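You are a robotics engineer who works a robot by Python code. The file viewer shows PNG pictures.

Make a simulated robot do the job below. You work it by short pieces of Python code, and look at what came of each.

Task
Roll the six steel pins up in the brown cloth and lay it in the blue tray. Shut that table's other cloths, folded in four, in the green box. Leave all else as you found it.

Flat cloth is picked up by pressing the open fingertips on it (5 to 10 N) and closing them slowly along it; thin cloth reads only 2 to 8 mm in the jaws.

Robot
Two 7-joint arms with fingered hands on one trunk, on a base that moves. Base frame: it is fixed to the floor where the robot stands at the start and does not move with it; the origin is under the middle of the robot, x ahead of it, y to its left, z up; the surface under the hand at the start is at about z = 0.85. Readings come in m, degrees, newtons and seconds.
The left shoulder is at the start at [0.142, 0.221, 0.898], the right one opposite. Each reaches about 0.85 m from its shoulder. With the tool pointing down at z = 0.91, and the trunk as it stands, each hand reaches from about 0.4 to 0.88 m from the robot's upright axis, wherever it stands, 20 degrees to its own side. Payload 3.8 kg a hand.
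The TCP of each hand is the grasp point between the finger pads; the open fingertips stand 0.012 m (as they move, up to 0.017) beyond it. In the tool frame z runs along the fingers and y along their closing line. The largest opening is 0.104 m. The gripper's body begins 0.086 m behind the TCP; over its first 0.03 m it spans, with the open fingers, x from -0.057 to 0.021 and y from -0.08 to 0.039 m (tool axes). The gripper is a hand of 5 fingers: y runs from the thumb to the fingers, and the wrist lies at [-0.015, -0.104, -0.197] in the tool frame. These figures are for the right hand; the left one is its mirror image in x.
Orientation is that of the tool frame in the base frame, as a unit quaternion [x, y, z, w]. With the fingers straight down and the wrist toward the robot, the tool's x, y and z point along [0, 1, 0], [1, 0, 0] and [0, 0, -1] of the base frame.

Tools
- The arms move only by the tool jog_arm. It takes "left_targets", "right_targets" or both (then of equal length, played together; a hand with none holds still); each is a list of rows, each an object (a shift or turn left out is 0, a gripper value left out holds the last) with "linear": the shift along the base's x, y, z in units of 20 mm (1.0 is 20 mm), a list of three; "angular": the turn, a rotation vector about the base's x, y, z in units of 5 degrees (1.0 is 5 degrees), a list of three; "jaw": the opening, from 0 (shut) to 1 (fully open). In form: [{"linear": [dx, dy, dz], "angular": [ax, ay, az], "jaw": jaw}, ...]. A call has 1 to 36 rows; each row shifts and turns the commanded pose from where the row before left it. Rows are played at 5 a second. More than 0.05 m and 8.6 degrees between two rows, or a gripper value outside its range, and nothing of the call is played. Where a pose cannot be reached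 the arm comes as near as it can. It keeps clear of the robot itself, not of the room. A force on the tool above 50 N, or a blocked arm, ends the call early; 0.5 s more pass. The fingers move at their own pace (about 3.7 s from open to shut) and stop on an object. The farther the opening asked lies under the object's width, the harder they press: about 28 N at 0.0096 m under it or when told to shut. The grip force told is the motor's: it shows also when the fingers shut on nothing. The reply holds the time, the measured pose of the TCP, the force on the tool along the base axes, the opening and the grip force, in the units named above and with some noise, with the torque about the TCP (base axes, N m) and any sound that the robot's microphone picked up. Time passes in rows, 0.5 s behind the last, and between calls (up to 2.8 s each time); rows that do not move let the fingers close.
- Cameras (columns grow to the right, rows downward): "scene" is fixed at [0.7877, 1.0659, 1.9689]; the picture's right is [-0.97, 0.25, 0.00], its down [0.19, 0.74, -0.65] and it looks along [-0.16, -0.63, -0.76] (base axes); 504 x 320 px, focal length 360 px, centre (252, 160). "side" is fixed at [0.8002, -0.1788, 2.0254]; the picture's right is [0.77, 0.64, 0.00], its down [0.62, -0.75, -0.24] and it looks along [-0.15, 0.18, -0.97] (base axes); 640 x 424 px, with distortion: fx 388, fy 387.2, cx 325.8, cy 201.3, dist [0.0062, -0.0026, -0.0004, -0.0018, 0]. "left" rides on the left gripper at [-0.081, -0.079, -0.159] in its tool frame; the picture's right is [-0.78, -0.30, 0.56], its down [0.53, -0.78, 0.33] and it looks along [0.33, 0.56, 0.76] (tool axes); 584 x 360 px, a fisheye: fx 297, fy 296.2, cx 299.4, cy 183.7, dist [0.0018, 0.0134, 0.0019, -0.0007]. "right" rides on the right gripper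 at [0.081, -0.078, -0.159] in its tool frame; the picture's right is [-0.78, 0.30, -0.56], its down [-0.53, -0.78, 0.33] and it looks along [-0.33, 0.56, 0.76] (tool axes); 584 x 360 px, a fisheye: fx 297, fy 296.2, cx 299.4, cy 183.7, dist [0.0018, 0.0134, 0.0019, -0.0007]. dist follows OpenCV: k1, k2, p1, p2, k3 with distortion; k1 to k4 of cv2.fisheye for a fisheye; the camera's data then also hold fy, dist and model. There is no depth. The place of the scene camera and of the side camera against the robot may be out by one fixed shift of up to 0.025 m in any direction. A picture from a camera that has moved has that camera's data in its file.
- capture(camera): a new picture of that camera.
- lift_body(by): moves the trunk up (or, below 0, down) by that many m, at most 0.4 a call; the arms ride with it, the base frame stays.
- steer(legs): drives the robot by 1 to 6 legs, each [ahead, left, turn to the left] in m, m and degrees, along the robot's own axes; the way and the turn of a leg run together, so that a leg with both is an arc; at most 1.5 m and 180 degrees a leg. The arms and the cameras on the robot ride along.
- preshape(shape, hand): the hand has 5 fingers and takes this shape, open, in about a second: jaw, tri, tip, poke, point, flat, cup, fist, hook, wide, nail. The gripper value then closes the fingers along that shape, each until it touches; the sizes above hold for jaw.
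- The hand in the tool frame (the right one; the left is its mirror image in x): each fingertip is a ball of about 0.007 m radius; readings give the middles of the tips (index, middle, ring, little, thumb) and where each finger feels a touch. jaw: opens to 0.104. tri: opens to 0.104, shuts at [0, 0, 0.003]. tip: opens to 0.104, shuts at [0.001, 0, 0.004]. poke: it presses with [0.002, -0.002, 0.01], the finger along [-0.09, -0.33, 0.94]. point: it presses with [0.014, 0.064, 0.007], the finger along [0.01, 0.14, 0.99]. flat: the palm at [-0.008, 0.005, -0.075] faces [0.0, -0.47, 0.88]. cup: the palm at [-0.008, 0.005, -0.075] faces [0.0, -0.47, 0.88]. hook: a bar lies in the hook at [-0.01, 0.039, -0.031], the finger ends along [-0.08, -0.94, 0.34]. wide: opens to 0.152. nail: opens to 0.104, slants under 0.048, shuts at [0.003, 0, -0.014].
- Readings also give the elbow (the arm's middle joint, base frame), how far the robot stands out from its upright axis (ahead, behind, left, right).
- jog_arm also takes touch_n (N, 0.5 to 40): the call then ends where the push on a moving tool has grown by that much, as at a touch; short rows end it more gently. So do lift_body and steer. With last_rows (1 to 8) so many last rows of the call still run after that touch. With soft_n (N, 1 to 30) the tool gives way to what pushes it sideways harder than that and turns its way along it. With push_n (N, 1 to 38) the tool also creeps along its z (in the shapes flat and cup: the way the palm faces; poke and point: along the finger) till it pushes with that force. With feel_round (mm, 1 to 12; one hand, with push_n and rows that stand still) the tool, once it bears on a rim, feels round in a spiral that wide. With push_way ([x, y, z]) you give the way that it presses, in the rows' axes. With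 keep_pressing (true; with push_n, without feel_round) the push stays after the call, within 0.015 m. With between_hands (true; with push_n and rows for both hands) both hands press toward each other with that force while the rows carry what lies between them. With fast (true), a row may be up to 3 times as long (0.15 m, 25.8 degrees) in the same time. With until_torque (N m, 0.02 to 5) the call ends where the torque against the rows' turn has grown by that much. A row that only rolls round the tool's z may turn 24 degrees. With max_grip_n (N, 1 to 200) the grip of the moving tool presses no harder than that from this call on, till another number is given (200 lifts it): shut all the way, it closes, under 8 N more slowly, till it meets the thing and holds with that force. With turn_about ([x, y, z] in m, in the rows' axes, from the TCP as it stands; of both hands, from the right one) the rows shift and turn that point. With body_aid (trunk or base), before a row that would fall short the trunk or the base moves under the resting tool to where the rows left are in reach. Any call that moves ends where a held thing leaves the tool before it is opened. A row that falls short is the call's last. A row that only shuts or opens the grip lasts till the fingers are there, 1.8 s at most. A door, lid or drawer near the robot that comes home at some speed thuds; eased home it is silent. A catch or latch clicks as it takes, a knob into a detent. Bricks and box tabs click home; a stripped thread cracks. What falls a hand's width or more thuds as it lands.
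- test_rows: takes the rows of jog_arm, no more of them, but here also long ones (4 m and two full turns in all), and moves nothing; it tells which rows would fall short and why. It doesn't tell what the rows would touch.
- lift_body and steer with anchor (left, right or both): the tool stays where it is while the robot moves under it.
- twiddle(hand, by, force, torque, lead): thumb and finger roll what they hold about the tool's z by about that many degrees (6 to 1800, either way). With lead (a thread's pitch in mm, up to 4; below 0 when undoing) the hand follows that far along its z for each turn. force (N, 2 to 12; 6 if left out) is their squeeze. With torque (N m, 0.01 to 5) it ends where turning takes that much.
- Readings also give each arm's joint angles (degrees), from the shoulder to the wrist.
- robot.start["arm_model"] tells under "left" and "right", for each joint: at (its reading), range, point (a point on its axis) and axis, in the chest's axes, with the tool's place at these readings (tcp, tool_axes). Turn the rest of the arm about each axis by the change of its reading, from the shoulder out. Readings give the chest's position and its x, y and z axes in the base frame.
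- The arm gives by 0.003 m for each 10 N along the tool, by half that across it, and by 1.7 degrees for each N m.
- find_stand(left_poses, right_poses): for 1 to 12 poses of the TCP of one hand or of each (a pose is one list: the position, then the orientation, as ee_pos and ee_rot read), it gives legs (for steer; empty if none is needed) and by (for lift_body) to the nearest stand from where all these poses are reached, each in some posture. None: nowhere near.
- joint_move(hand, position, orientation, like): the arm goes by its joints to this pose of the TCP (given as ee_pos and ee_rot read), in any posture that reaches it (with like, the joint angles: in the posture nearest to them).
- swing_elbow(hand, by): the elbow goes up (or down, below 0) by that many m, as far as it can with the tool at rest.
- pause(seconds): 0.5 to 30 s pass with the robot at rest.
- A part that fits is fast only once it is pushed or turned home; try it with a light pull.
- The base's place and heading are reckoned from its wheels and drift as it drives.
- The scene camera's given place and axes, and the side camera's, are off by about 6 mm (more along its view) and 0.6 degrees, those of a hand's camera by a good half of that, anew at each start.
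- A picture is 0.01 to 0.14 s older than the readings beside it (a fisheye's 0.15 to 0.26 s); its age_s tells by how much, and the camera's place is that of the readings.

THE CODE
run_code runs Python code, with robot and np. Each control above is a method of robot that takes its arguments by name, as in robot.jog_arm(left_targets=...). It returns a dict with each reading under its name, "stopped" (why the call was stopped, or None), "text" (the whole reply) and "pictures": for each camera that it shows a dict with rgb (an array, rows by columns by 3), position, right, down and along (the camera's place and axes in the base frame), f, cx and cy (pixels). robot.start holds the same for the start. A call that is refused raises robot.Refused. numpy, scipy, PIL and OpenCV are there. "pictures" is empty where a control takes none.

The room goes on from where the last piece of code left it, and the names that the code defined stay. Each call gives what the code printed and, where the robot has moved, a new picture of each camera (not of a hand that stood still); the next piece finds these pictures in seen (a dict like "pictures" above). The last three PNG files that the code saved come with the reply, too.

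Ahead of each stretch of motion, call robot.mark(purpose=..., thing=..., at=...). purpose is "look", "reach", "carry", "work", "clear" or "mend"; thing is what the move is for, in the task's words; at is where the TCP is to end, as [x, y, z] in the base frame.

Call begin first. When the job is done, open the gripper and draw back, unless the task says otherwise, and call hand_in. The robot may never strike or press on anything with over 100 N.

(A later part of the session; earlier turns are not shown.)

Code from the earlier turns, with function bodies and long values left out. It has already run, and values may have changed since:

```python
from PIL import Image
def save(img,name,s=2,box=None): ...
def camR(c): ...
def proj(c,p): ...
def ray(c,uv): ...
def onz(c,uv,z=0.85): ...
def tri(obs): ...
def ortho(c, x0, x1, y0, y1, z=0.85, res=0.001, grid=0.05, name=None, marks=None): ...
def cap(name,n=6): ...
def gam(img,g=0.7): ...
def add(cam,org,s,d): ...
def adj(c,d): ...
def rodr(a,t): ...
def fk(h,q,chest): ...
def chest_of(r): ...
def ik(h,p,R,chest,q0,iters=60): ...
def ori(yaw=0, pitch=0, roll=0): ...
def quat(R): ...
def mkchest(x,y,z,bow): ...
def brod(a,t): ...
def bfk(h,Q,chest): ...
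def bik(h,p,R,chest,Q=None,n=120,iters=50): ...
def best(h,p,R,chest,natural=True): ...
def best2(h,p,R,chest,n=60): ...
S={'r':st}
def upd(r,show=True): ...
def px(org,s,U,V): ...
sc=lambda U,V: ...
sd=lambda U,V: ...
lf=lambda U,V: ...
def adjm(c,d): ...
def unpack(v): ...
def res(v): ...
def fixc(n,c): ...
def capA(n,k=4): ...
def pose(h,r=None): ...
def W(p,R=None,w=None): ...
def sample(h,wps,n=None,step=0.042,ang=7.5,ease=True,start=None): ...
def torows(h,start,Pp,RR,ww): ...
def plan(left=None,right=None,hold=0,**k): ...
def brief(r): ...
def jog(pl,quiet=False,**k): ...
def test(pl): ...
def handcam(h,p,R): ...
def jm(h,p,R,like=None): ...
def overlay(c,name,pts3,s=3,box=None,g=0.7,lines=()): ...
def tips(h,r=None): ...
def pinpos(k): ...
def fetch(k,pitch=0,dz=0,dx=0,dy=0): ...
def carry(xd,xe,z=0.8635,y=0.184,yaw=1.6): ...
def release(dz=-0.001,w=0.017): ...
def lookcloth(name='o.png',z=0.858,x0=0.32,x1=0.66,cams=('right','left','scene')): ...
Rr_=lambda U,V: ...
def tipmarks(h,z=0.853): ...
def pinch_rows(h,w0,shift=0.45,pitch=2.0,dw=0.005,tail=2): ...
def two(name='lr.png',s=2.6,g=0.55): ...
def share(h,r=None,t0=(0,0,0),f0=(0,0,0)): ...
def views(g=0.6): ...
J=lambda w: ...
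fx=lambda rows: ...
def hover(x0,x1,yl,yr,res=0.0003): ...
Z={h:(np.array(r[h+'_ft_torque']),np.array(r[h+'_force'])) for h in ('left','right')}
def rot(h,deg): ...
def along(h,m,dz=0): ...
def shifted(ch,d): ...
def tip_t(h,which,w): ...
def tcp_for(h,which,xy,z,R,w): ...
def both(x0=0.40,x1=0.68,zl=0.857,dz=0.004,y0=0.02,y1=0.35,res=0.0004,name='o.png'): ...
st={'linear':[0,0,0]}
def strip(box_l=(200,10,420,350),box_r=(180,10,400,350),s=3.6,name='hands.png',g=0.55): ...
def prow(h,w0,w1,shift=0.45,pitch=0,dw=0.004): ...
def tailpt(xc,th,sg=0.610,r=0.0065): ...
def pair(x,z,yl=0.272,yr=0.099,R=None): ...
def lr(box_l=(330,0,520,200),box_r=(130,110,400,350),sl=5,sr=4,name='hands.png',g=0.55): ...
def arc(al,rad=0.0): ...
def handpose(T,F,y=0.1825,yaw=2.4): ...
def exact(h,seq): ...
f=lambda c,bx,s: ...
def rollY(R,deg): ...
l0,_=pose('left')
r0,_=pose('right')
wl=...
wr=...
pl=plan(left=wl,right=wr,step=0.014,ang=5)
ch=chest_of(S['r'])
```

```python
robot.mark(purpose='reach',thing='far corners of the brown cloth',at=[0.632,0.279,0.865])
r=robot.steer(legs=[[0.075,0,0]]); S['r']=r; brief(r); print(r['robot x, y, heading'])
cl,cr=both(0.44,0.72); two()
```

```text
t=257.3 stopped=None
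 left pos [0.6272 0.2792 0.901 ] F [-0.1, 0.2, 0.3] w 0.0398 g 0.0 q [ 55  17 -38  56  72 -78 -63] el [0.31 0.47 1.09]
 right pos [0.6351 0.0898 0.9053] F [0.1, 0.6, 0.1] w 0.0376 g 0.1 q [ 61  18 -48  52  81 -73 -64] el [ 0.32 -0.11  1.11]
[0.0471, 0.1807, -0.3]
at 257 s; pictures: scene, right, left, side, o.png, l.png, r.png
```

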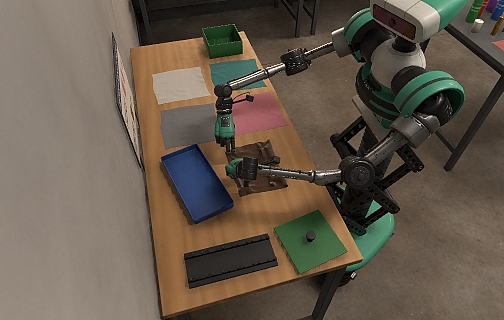

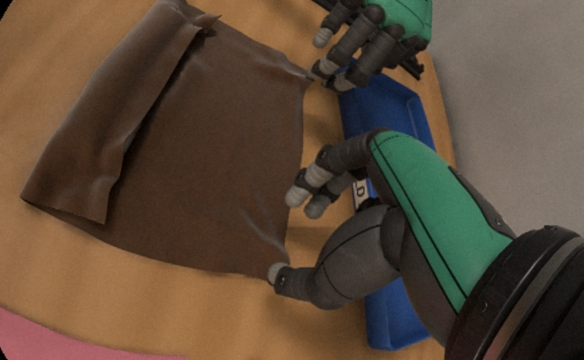

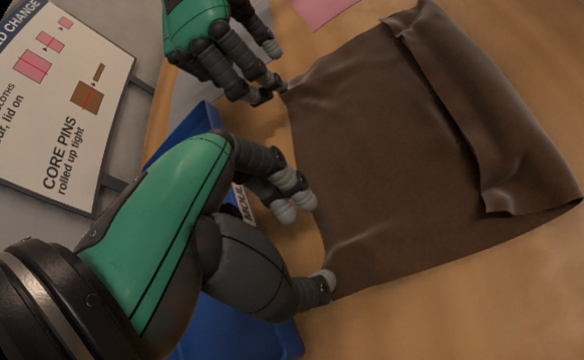

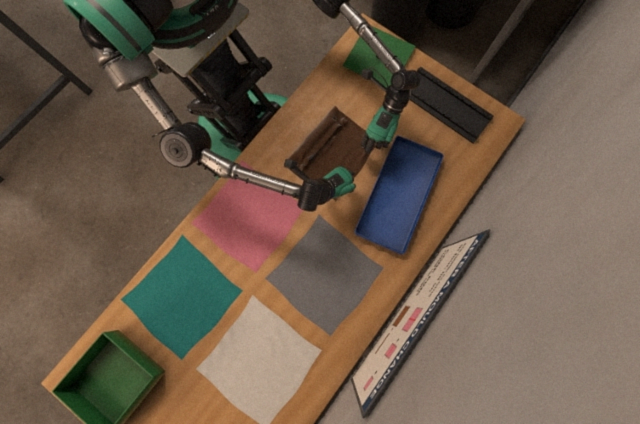

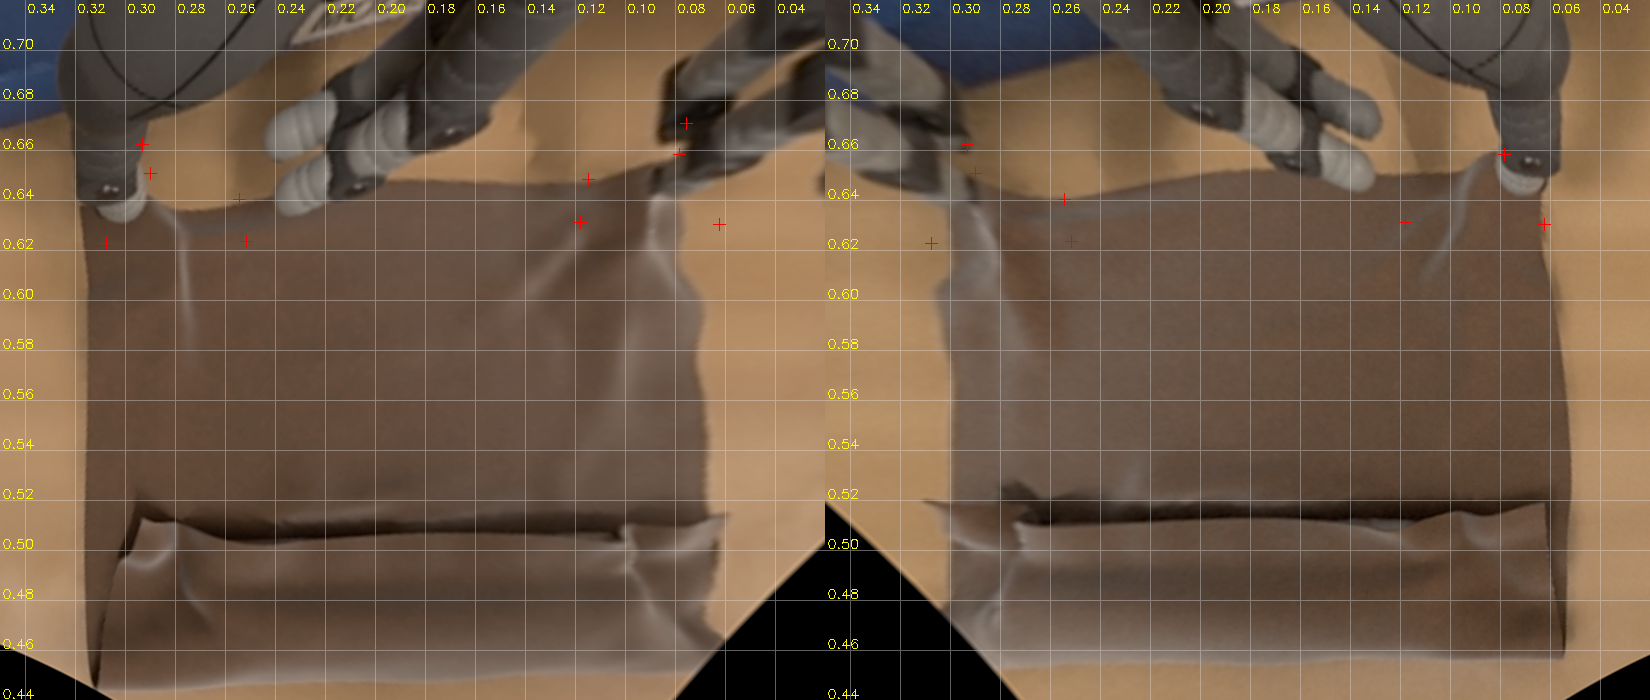

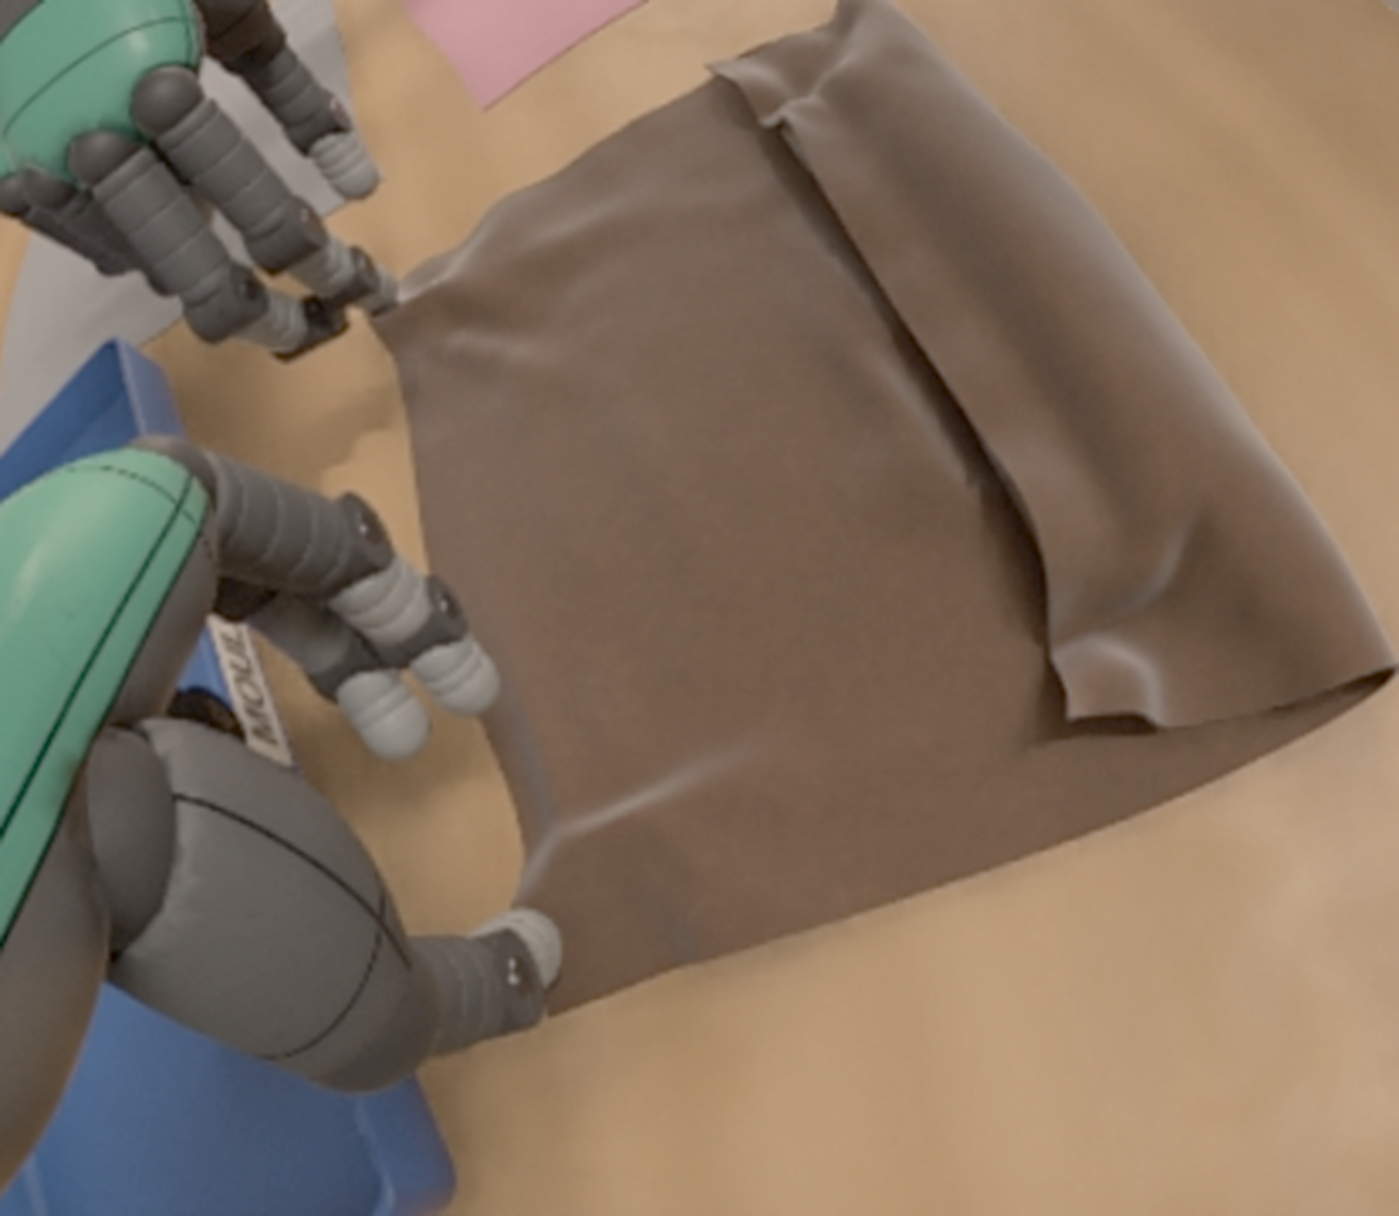

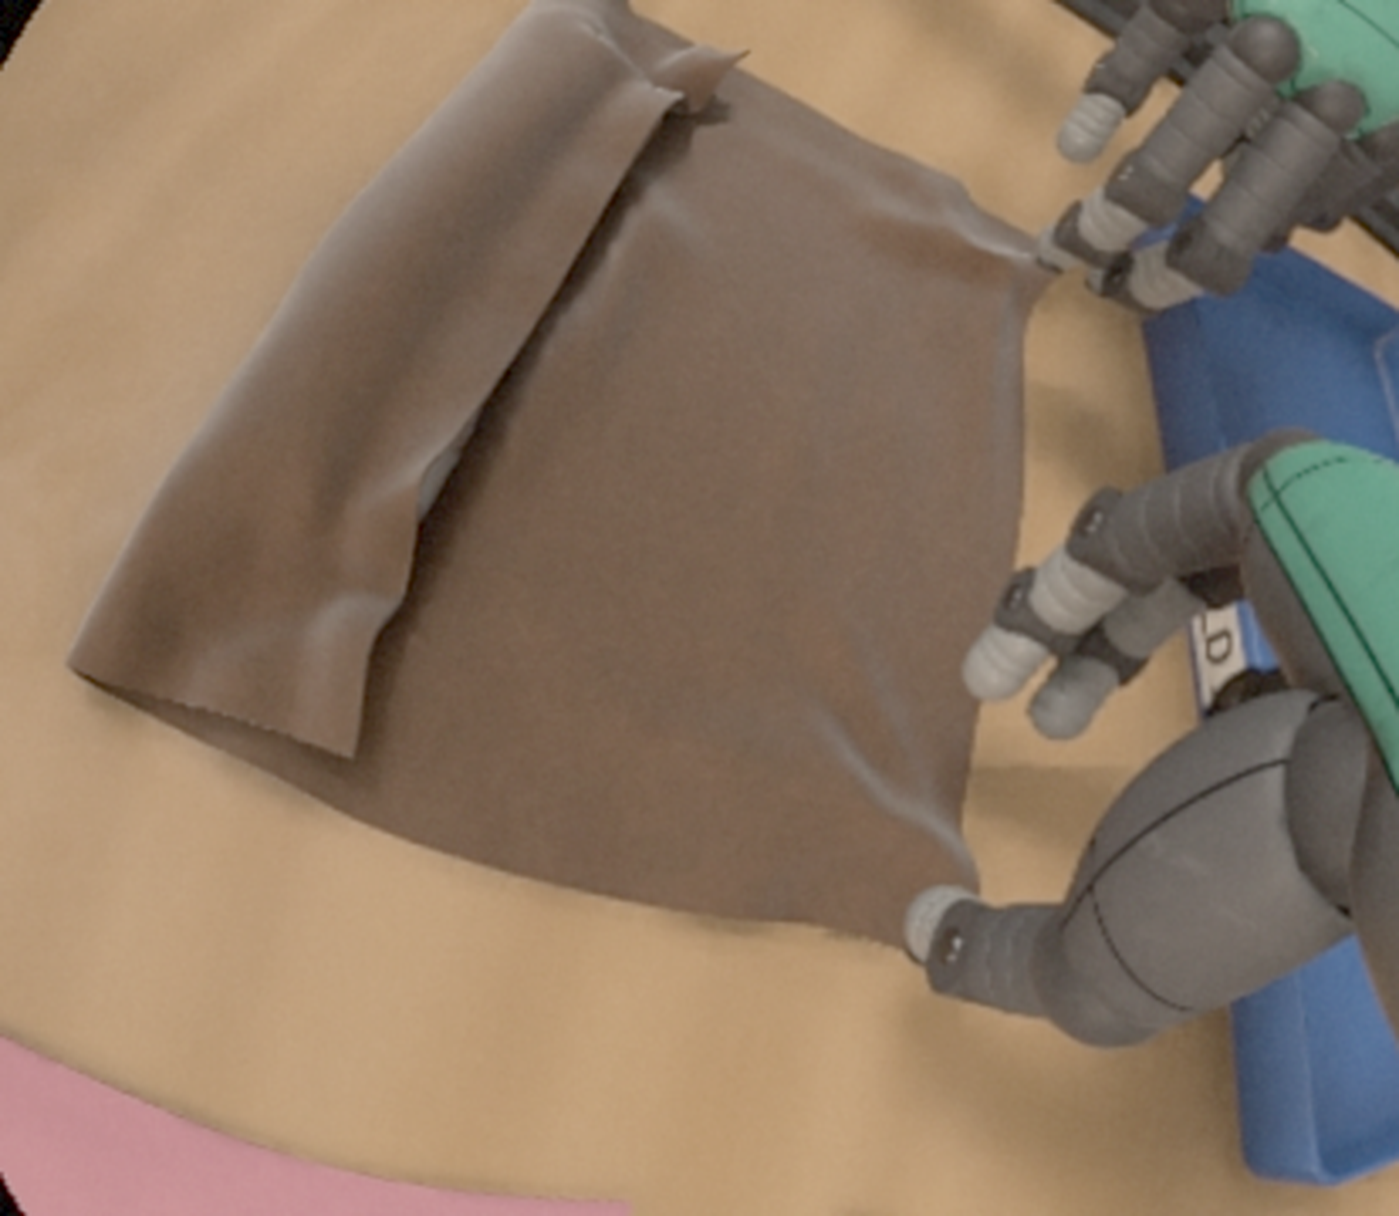

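```python
cl=capA('left',5); cr=capA('right',5)
a=ortho(cl,0.57,0.69,0.22,0.34,z=0.8505,res=0.00015,grid=0.01,marks=tipmarks('left'))
b=ortho(cr,0.57,0.69,0.03,0.15,z=0.854,res=0.00015,grid=0.01,marks=tipmarks('right'))
Image.fromarray(gam(np.hstack([a,b]))).save('o.png')
print(tips('left'),tips('right'))
```

```text
[[0.6235 0.2514 0.8965]
 [0.6405 0.2545 0.8974]
 [0.6506 0.2902 0.9571]
 [0.6624 0.2932 0.9638]
 [0.6227 0.3074 0.8987]] [[0.631  0.1178 0.9006]
 [0.6485 0.115  0.9017]
 [0.6583 0.0783 0.9608]
 [0.6706 0.0754 0.9673]
 [0.6302 0.0625 0.9026]]
at 257 s; pictures: o.png
```

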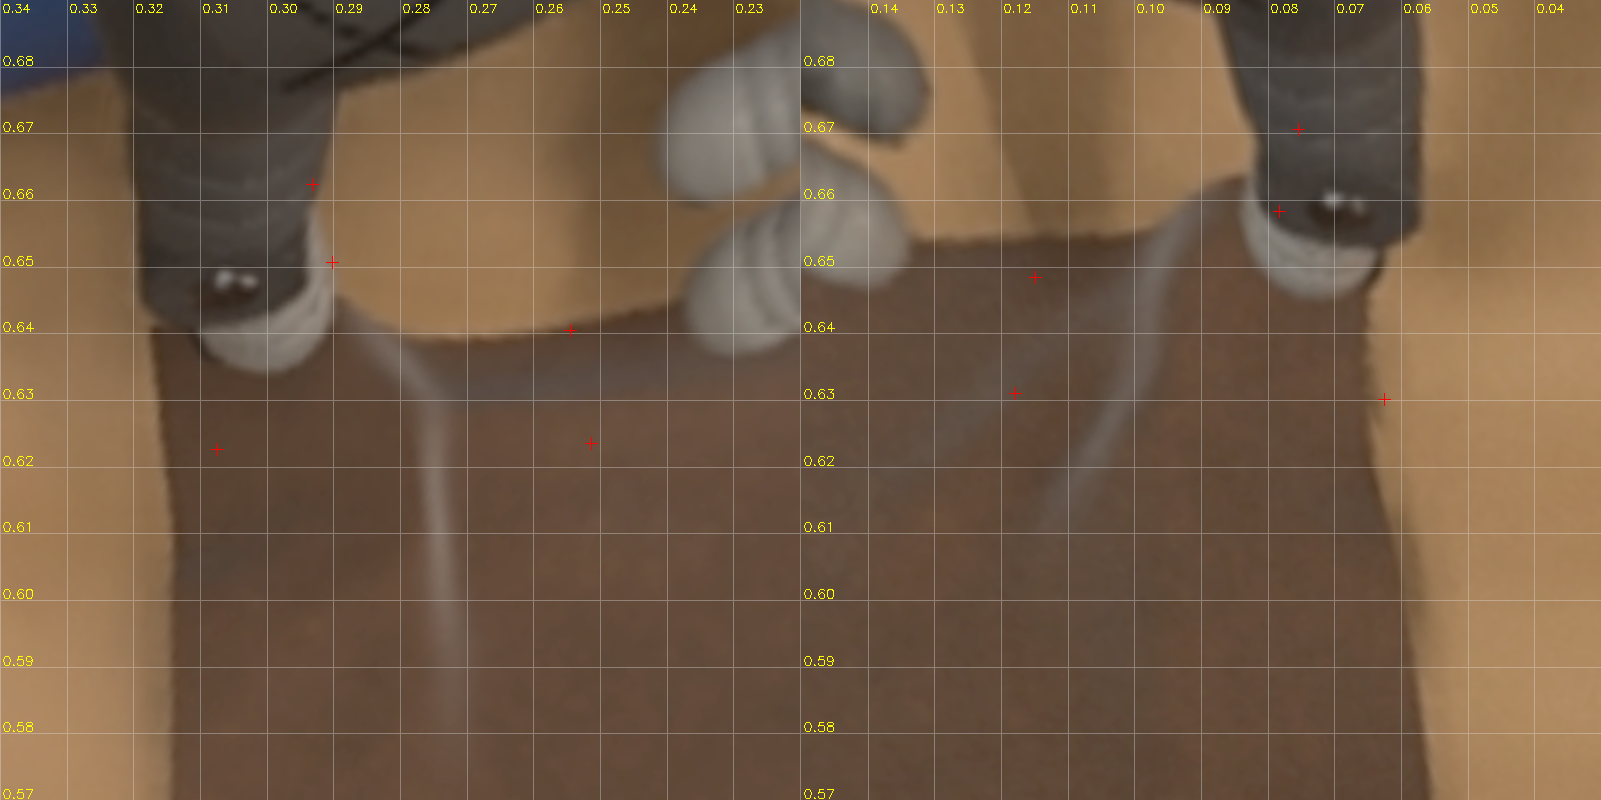

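```python
for h in ('left','right'): Z[h]=(np.array(S['r'][h+'_ft_torque']),np.array(S['r'][h+'_force']))
RL=ori(-89,0.8); RR=ori(89,0.8)
robot.mark(purpose='reach',thing='far corners of the brown cloth',at=[0.628,0.279,0.8625])
pl=plan(left=[W([0.6275,0.279,0.872],RL),W([0.6275,0.279,0.8625],RL)],right=[W([0.640,0.102,0.876],RR),W([0.640,0.102,0.8665],RR)],step=0.010)
print(len(pl['left_targets'])); test(pl)
jog(pl)
jog(dict(left_targets=[st]*3,right_targets=[st]*3),push_n=9)
for h in ('left','right'): share(h,t0=Z[h][0],f0=Z[h][1])
two()
```

```text
6
every row is in reach
left fingertips at the last pose, as now bent (base frame): [[0.62, 0.251, 0.857], [0.638, 0.252, 0.857], [0.654, 0.287, 0.917], [0.665, 0.288, 0.923], [0.628, 0.307, 0.858]]
right fingertips at the last pose, as now bent (base frame): [[0.633, 0.129, 0.862], [0.651, 0.129, 0.862], [0.666, 0.094, 0.922], [0.678, 0.093, 0.928], [0.641, 0.074, 0.862]]
t=258.8 stopped=None
 left pos [0.6289 0.2788 0.861 ] F [0.4, -0.2, 0.7] w 0.0398 g 0.0 q [ 58  12 -38  40  74 -78 -80] el [0.32 0.44 1.1 ]
 right pos [0.642  0.1022 0.8665] F [0.3, 0.6, 0.6] w 0.0379 g 0.0 q [ 66   7 -48  27  83 -75 -84] el [ 0.34 -0.06  1.13]
  | left joints allow a turn about the tool's z of: [10.0, -180.0]
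  | right joints allow a turn about the tool's z of: [170.0, 0.0]
t=259.8 stopped=None
 left pos [0.6285 0.2782 0.8602] F [0.3, 0.4, 8.8] w 0.0404 g 0.2 q [ 59  11 -38  38  74 -78 -82] el [0.32 0.44 1.1 ]
 right pos [0.6416 0.1024 0.8657] F [-0.3, 0.3, 9.3] w 0.0385 g 0.1 q [ 66   6 -48  26  83 -75 -85] el [ 0.34 -0.05  1.13]
  | left_mean force: [0.23, 0.35, 6.47]
  | left_touch: [-, -, -, -, [-0.0029, -0.0314, 0.0117]]
  | right_mean force: [0.27, 0.07, 6.7]
  | left joints allow a turn about the tool's z of: [10.0, -180.0]
  | right joints allow a turn about the tool's z of: [170.0, 0.0]
left F [0.3 0.1 6.2] centre of push x -0.0023 y -0.0422 thumb share 1.25 tips z [ 0.0045  0.0036 -0.0561  0.0023] y [ 0.0267  0.0267 -0.0286]
right F [ 0.2 -0.5  6.6] centre of push x 0.0026 y -0.0161 thumb share 0.79 tips z [ 0.0047  0.0036 -0.0555  0.0027] y [ 0.0269  0.0271 -0.0277]
at 260 s; pictures: scene, right, left, side, l.png, r.png
```

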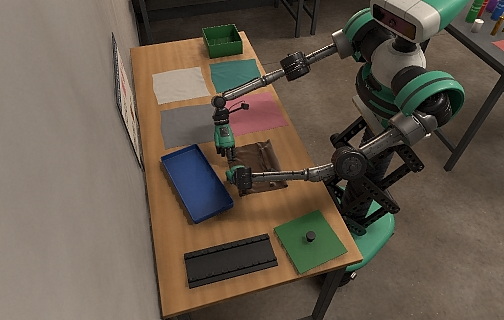

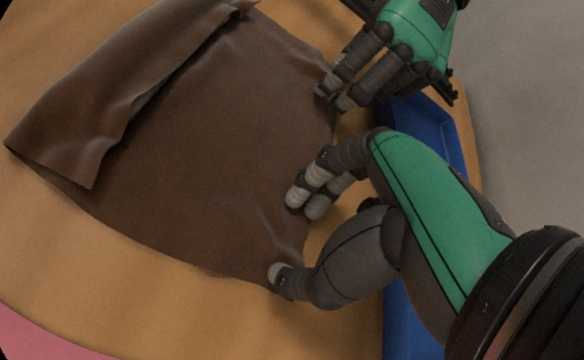

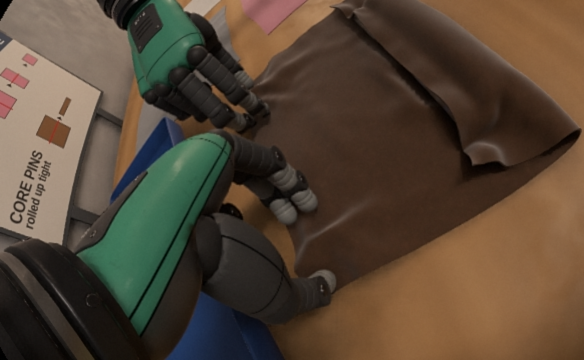

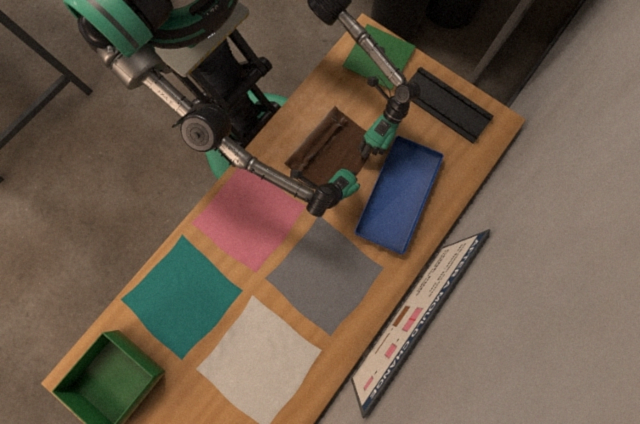

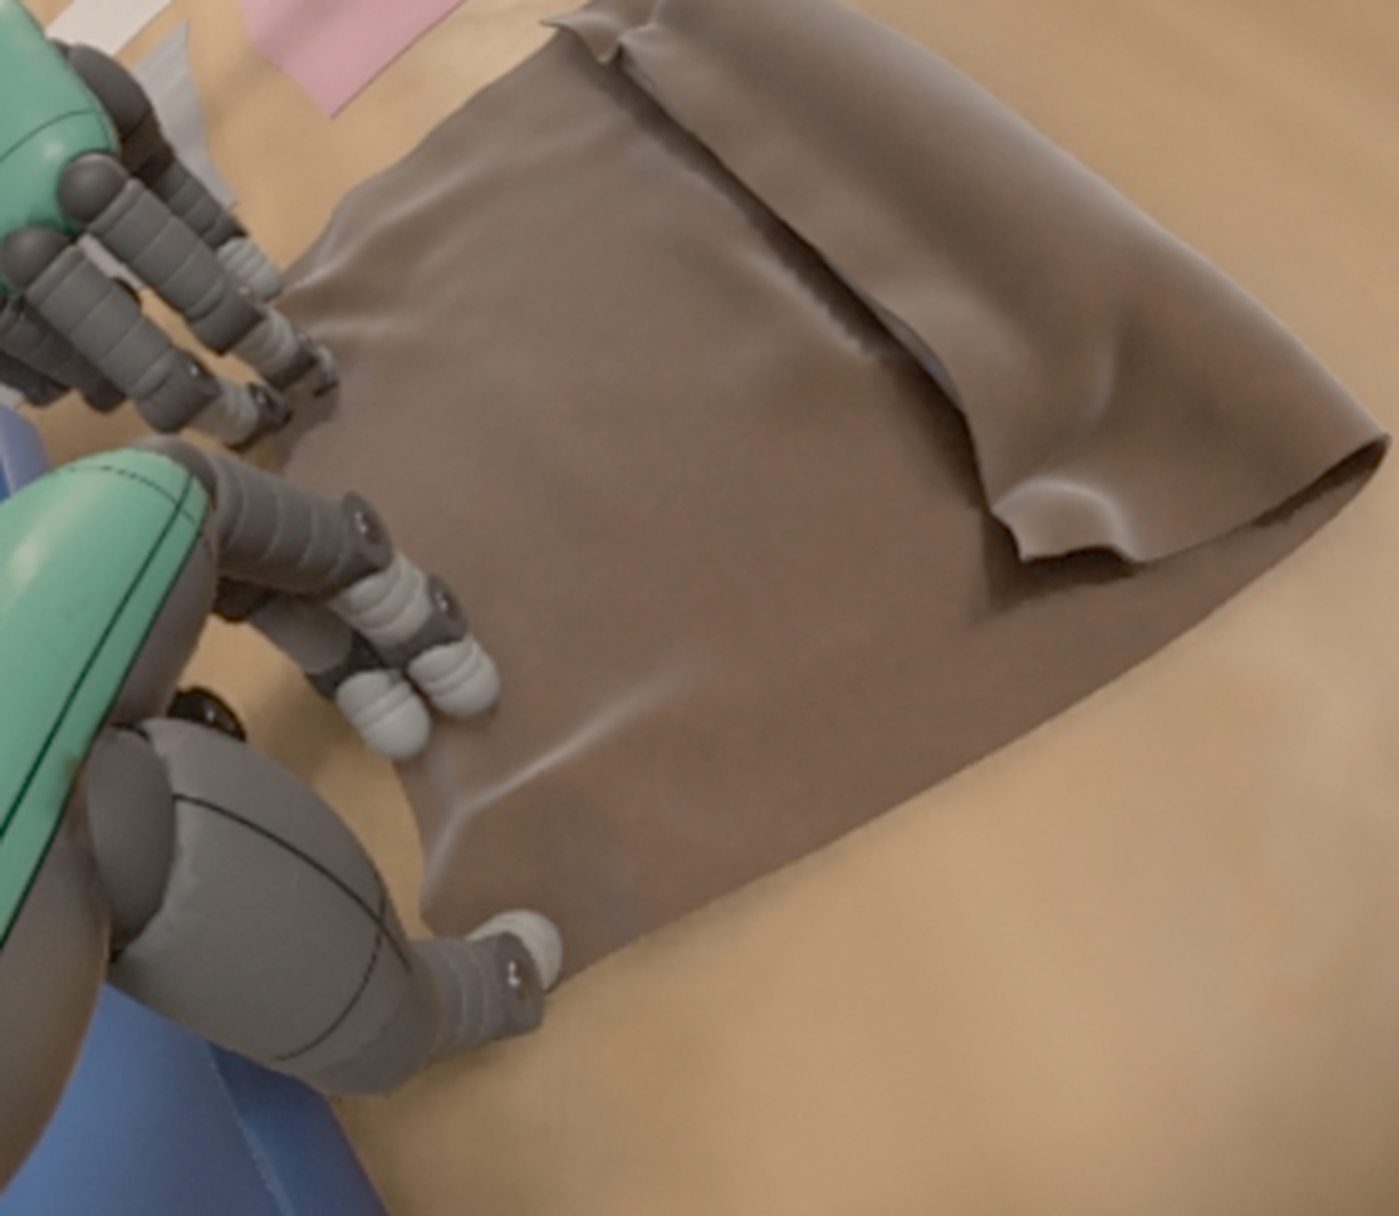

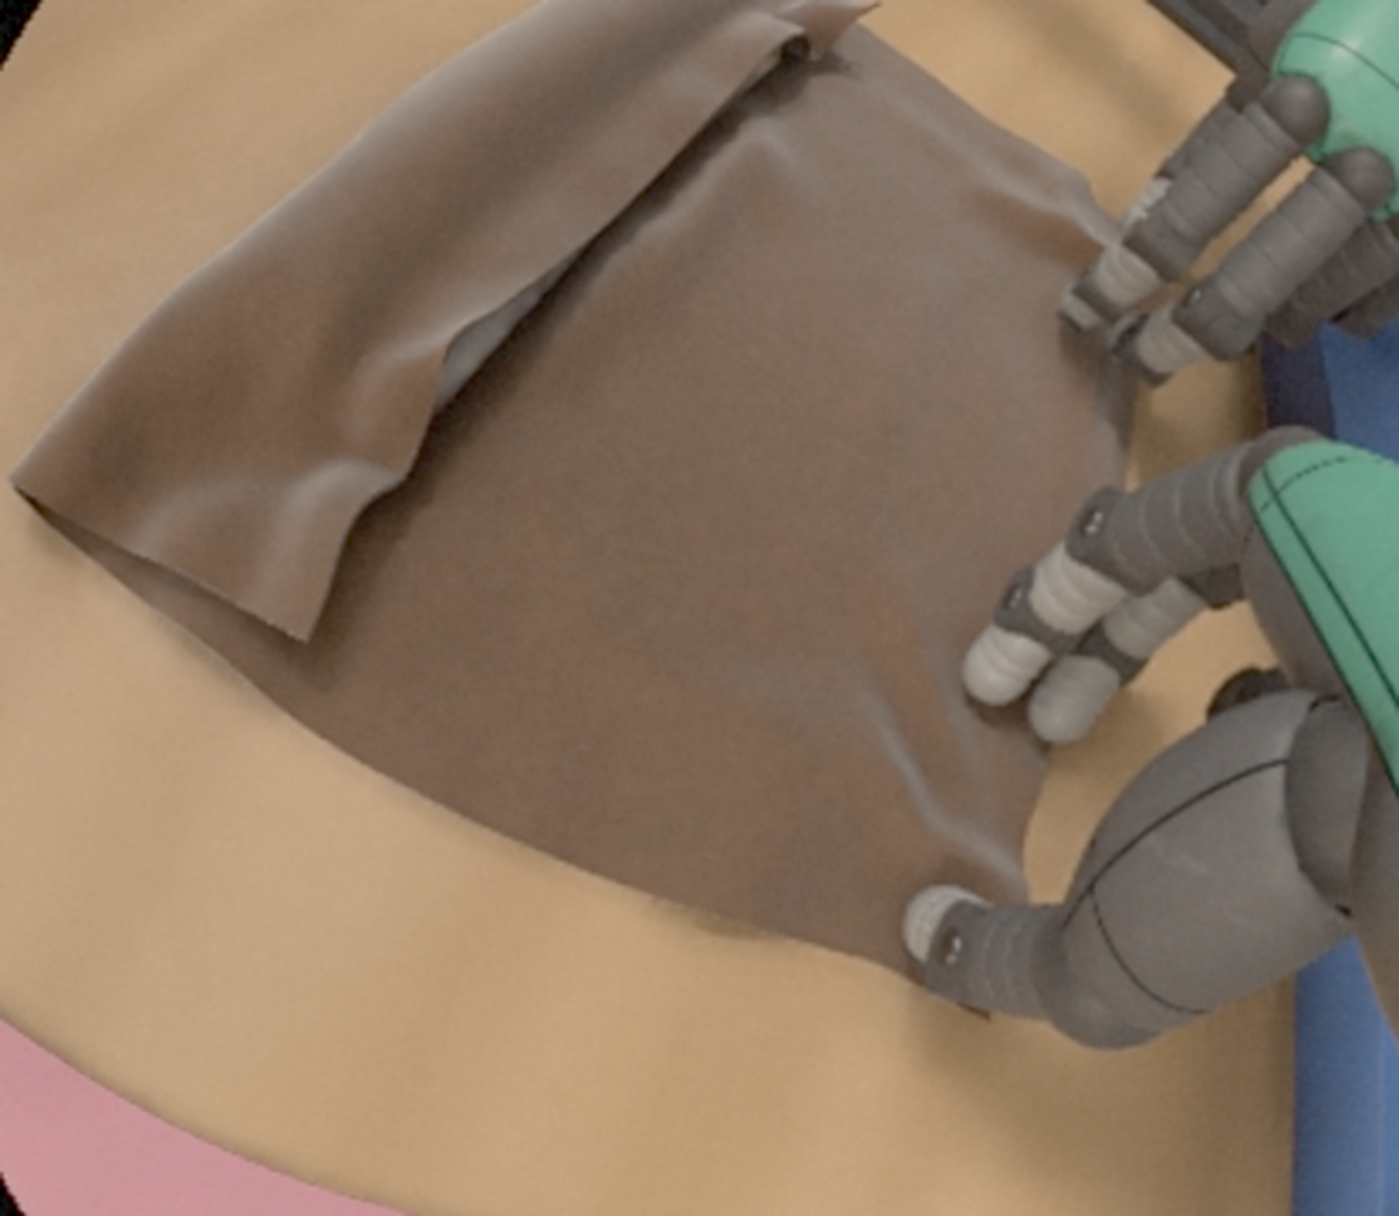

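```python
robot.mark(purpose='work',thing='far corners of the brown cloth',at=[0.628,0.268,0.861])
jog(dict(left_targets=prow('left',0.04,0.016,pitch=-0.7),right_targets=prow('right',0.04,0.016,pitch=-0.7)),push_n=9,max_grip_n=15)
rows=[{'linear':[0,0,0],'jaw':0.0}]+[st]*2
jog(dict(left_targets=rows,right_targets=rows),push_n=5,max_grip_n=15)
two()
```

```text
t=261.6 stopped=None
 left pos [0.6287 0.2665 0.858 ] F [1.3, -1.8, 9.6] w 0.0120 g 3.1 q [ 59  10 -39  37  74 -78 -81] el [0.32 0.43 1.11]
 right pos [0.6414 0.1155 0.8643] F [0.9, 3.0, 9.1] w 0.0130 g 3.4 q [ 66   5 -48  25  82 -74 -84] el [ 0.34 -0.04  1.13]
  | left joints allow a turn about the tool's z of: [0.0, -170.0]
  | right joints allow a turn about the tool's z of: [160.0, 0.0]
t=262.8 stopped=None
 left pos [0.6288 0.2662 0.8585] F [1.4, -3.1, 5.3] w 0.0079 g 14.4 q [ 59  10 -39  37  73 -78 -81] el [0.32 0.43 1.1 ]
 right pos [0.6418 0.1151 0.8648] F [-0.1, 3.9, 6.2] w 0.0083 g 15.3 q [ 66   5 -48  25  82 -74 -84] el [ 0.34 -0.04  1.14]
  | left_mean force: [0.95, -2.57, 5.95]
  | right_mean force: [0.22, 3.76, 6.29]
  | left joints allow a turn about the tool's z of: [0.0, -170.0]
  | right joints allow a turn about the tool's z of: [160.0, 0.0]
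at 263 s; pictures: scene, right, left, side, l.png, r.png
```

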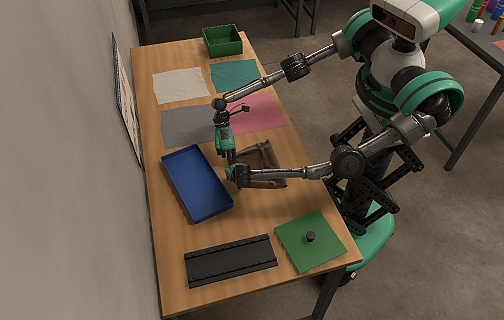

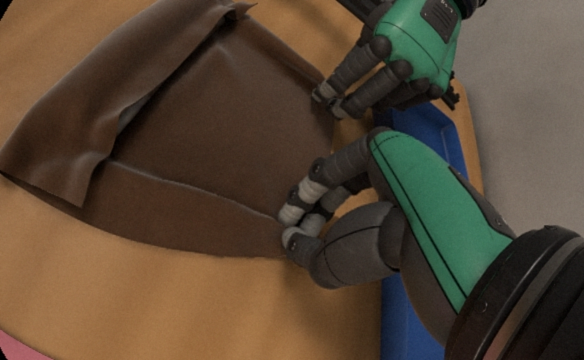

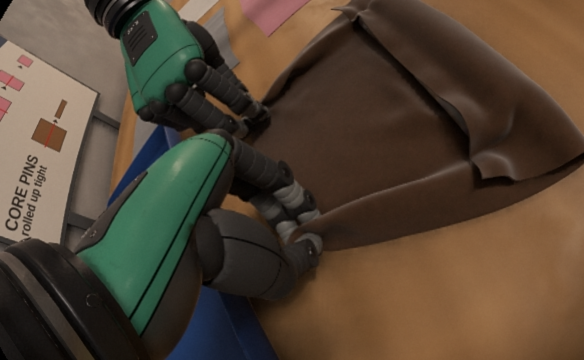

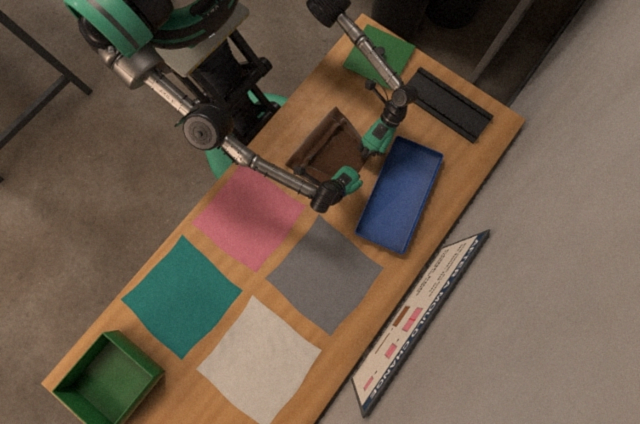

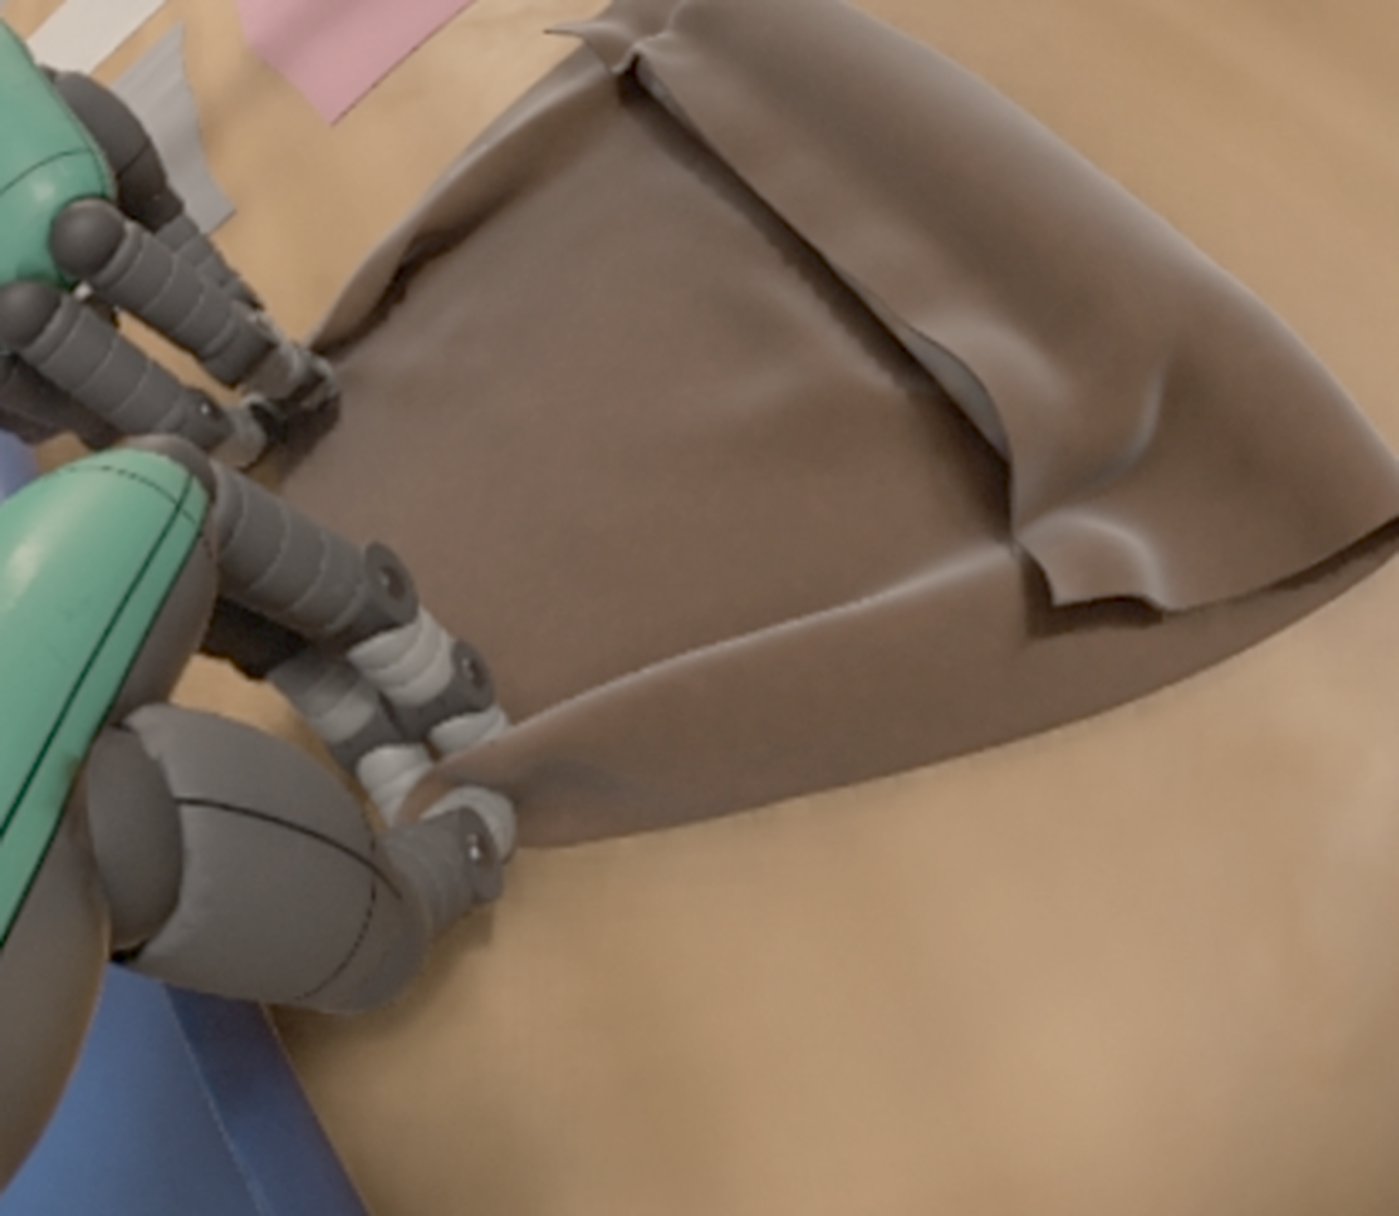

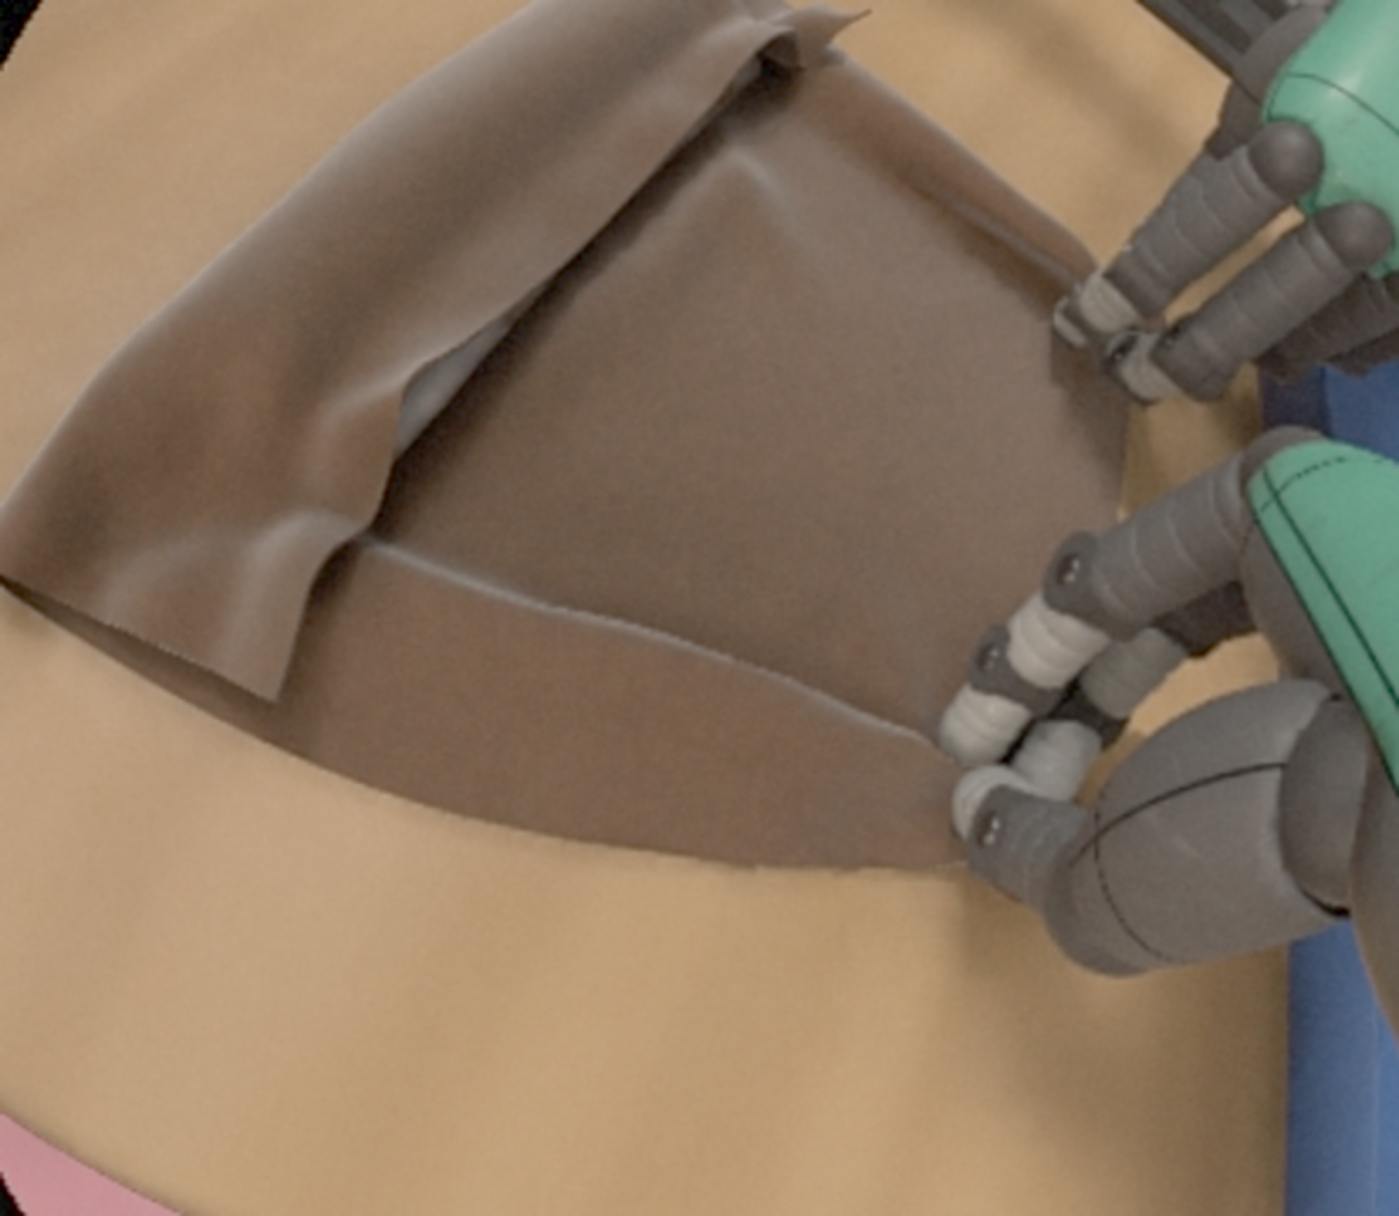

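```python
robot.mark(purpose='work',thing='tail of the brown cloth over the pins',at=[0.41,0.265,0.866])
pl=plan(left=[W([0.626,0.266,0.870]),W([0.614,0.265,0.895])],right=[W([0.639,0.115,0.876]),W([0.626,0.116,0.900])],step=0.008)
jog(pl); two()
```

```text
t=264.7 stopped=None
 left pos [0.6139 0.2669 0.8917] F [0.0, 0.5, 0.6] w 0.0039 g 15.3 q [ 55  15 -38  53  73 -82 -72] el [0.31 0.46 1.09]
 right pos [0.6259 0.1133 0.8961] F [0.3, 0.6, 0.1] w 0.0056 g 15.4 q [ 62  14 -48  47  81 -77 -72] el [ 0.32 -0.09  1.11]
  | left joints allow a turn about the tool's z of: [20.0, -190.0]
  | right joints allow a turn about the tool's z of: [180.0, -10.0]
at 265 s; pictures: scene, right, left, side, l.png, r.png
```

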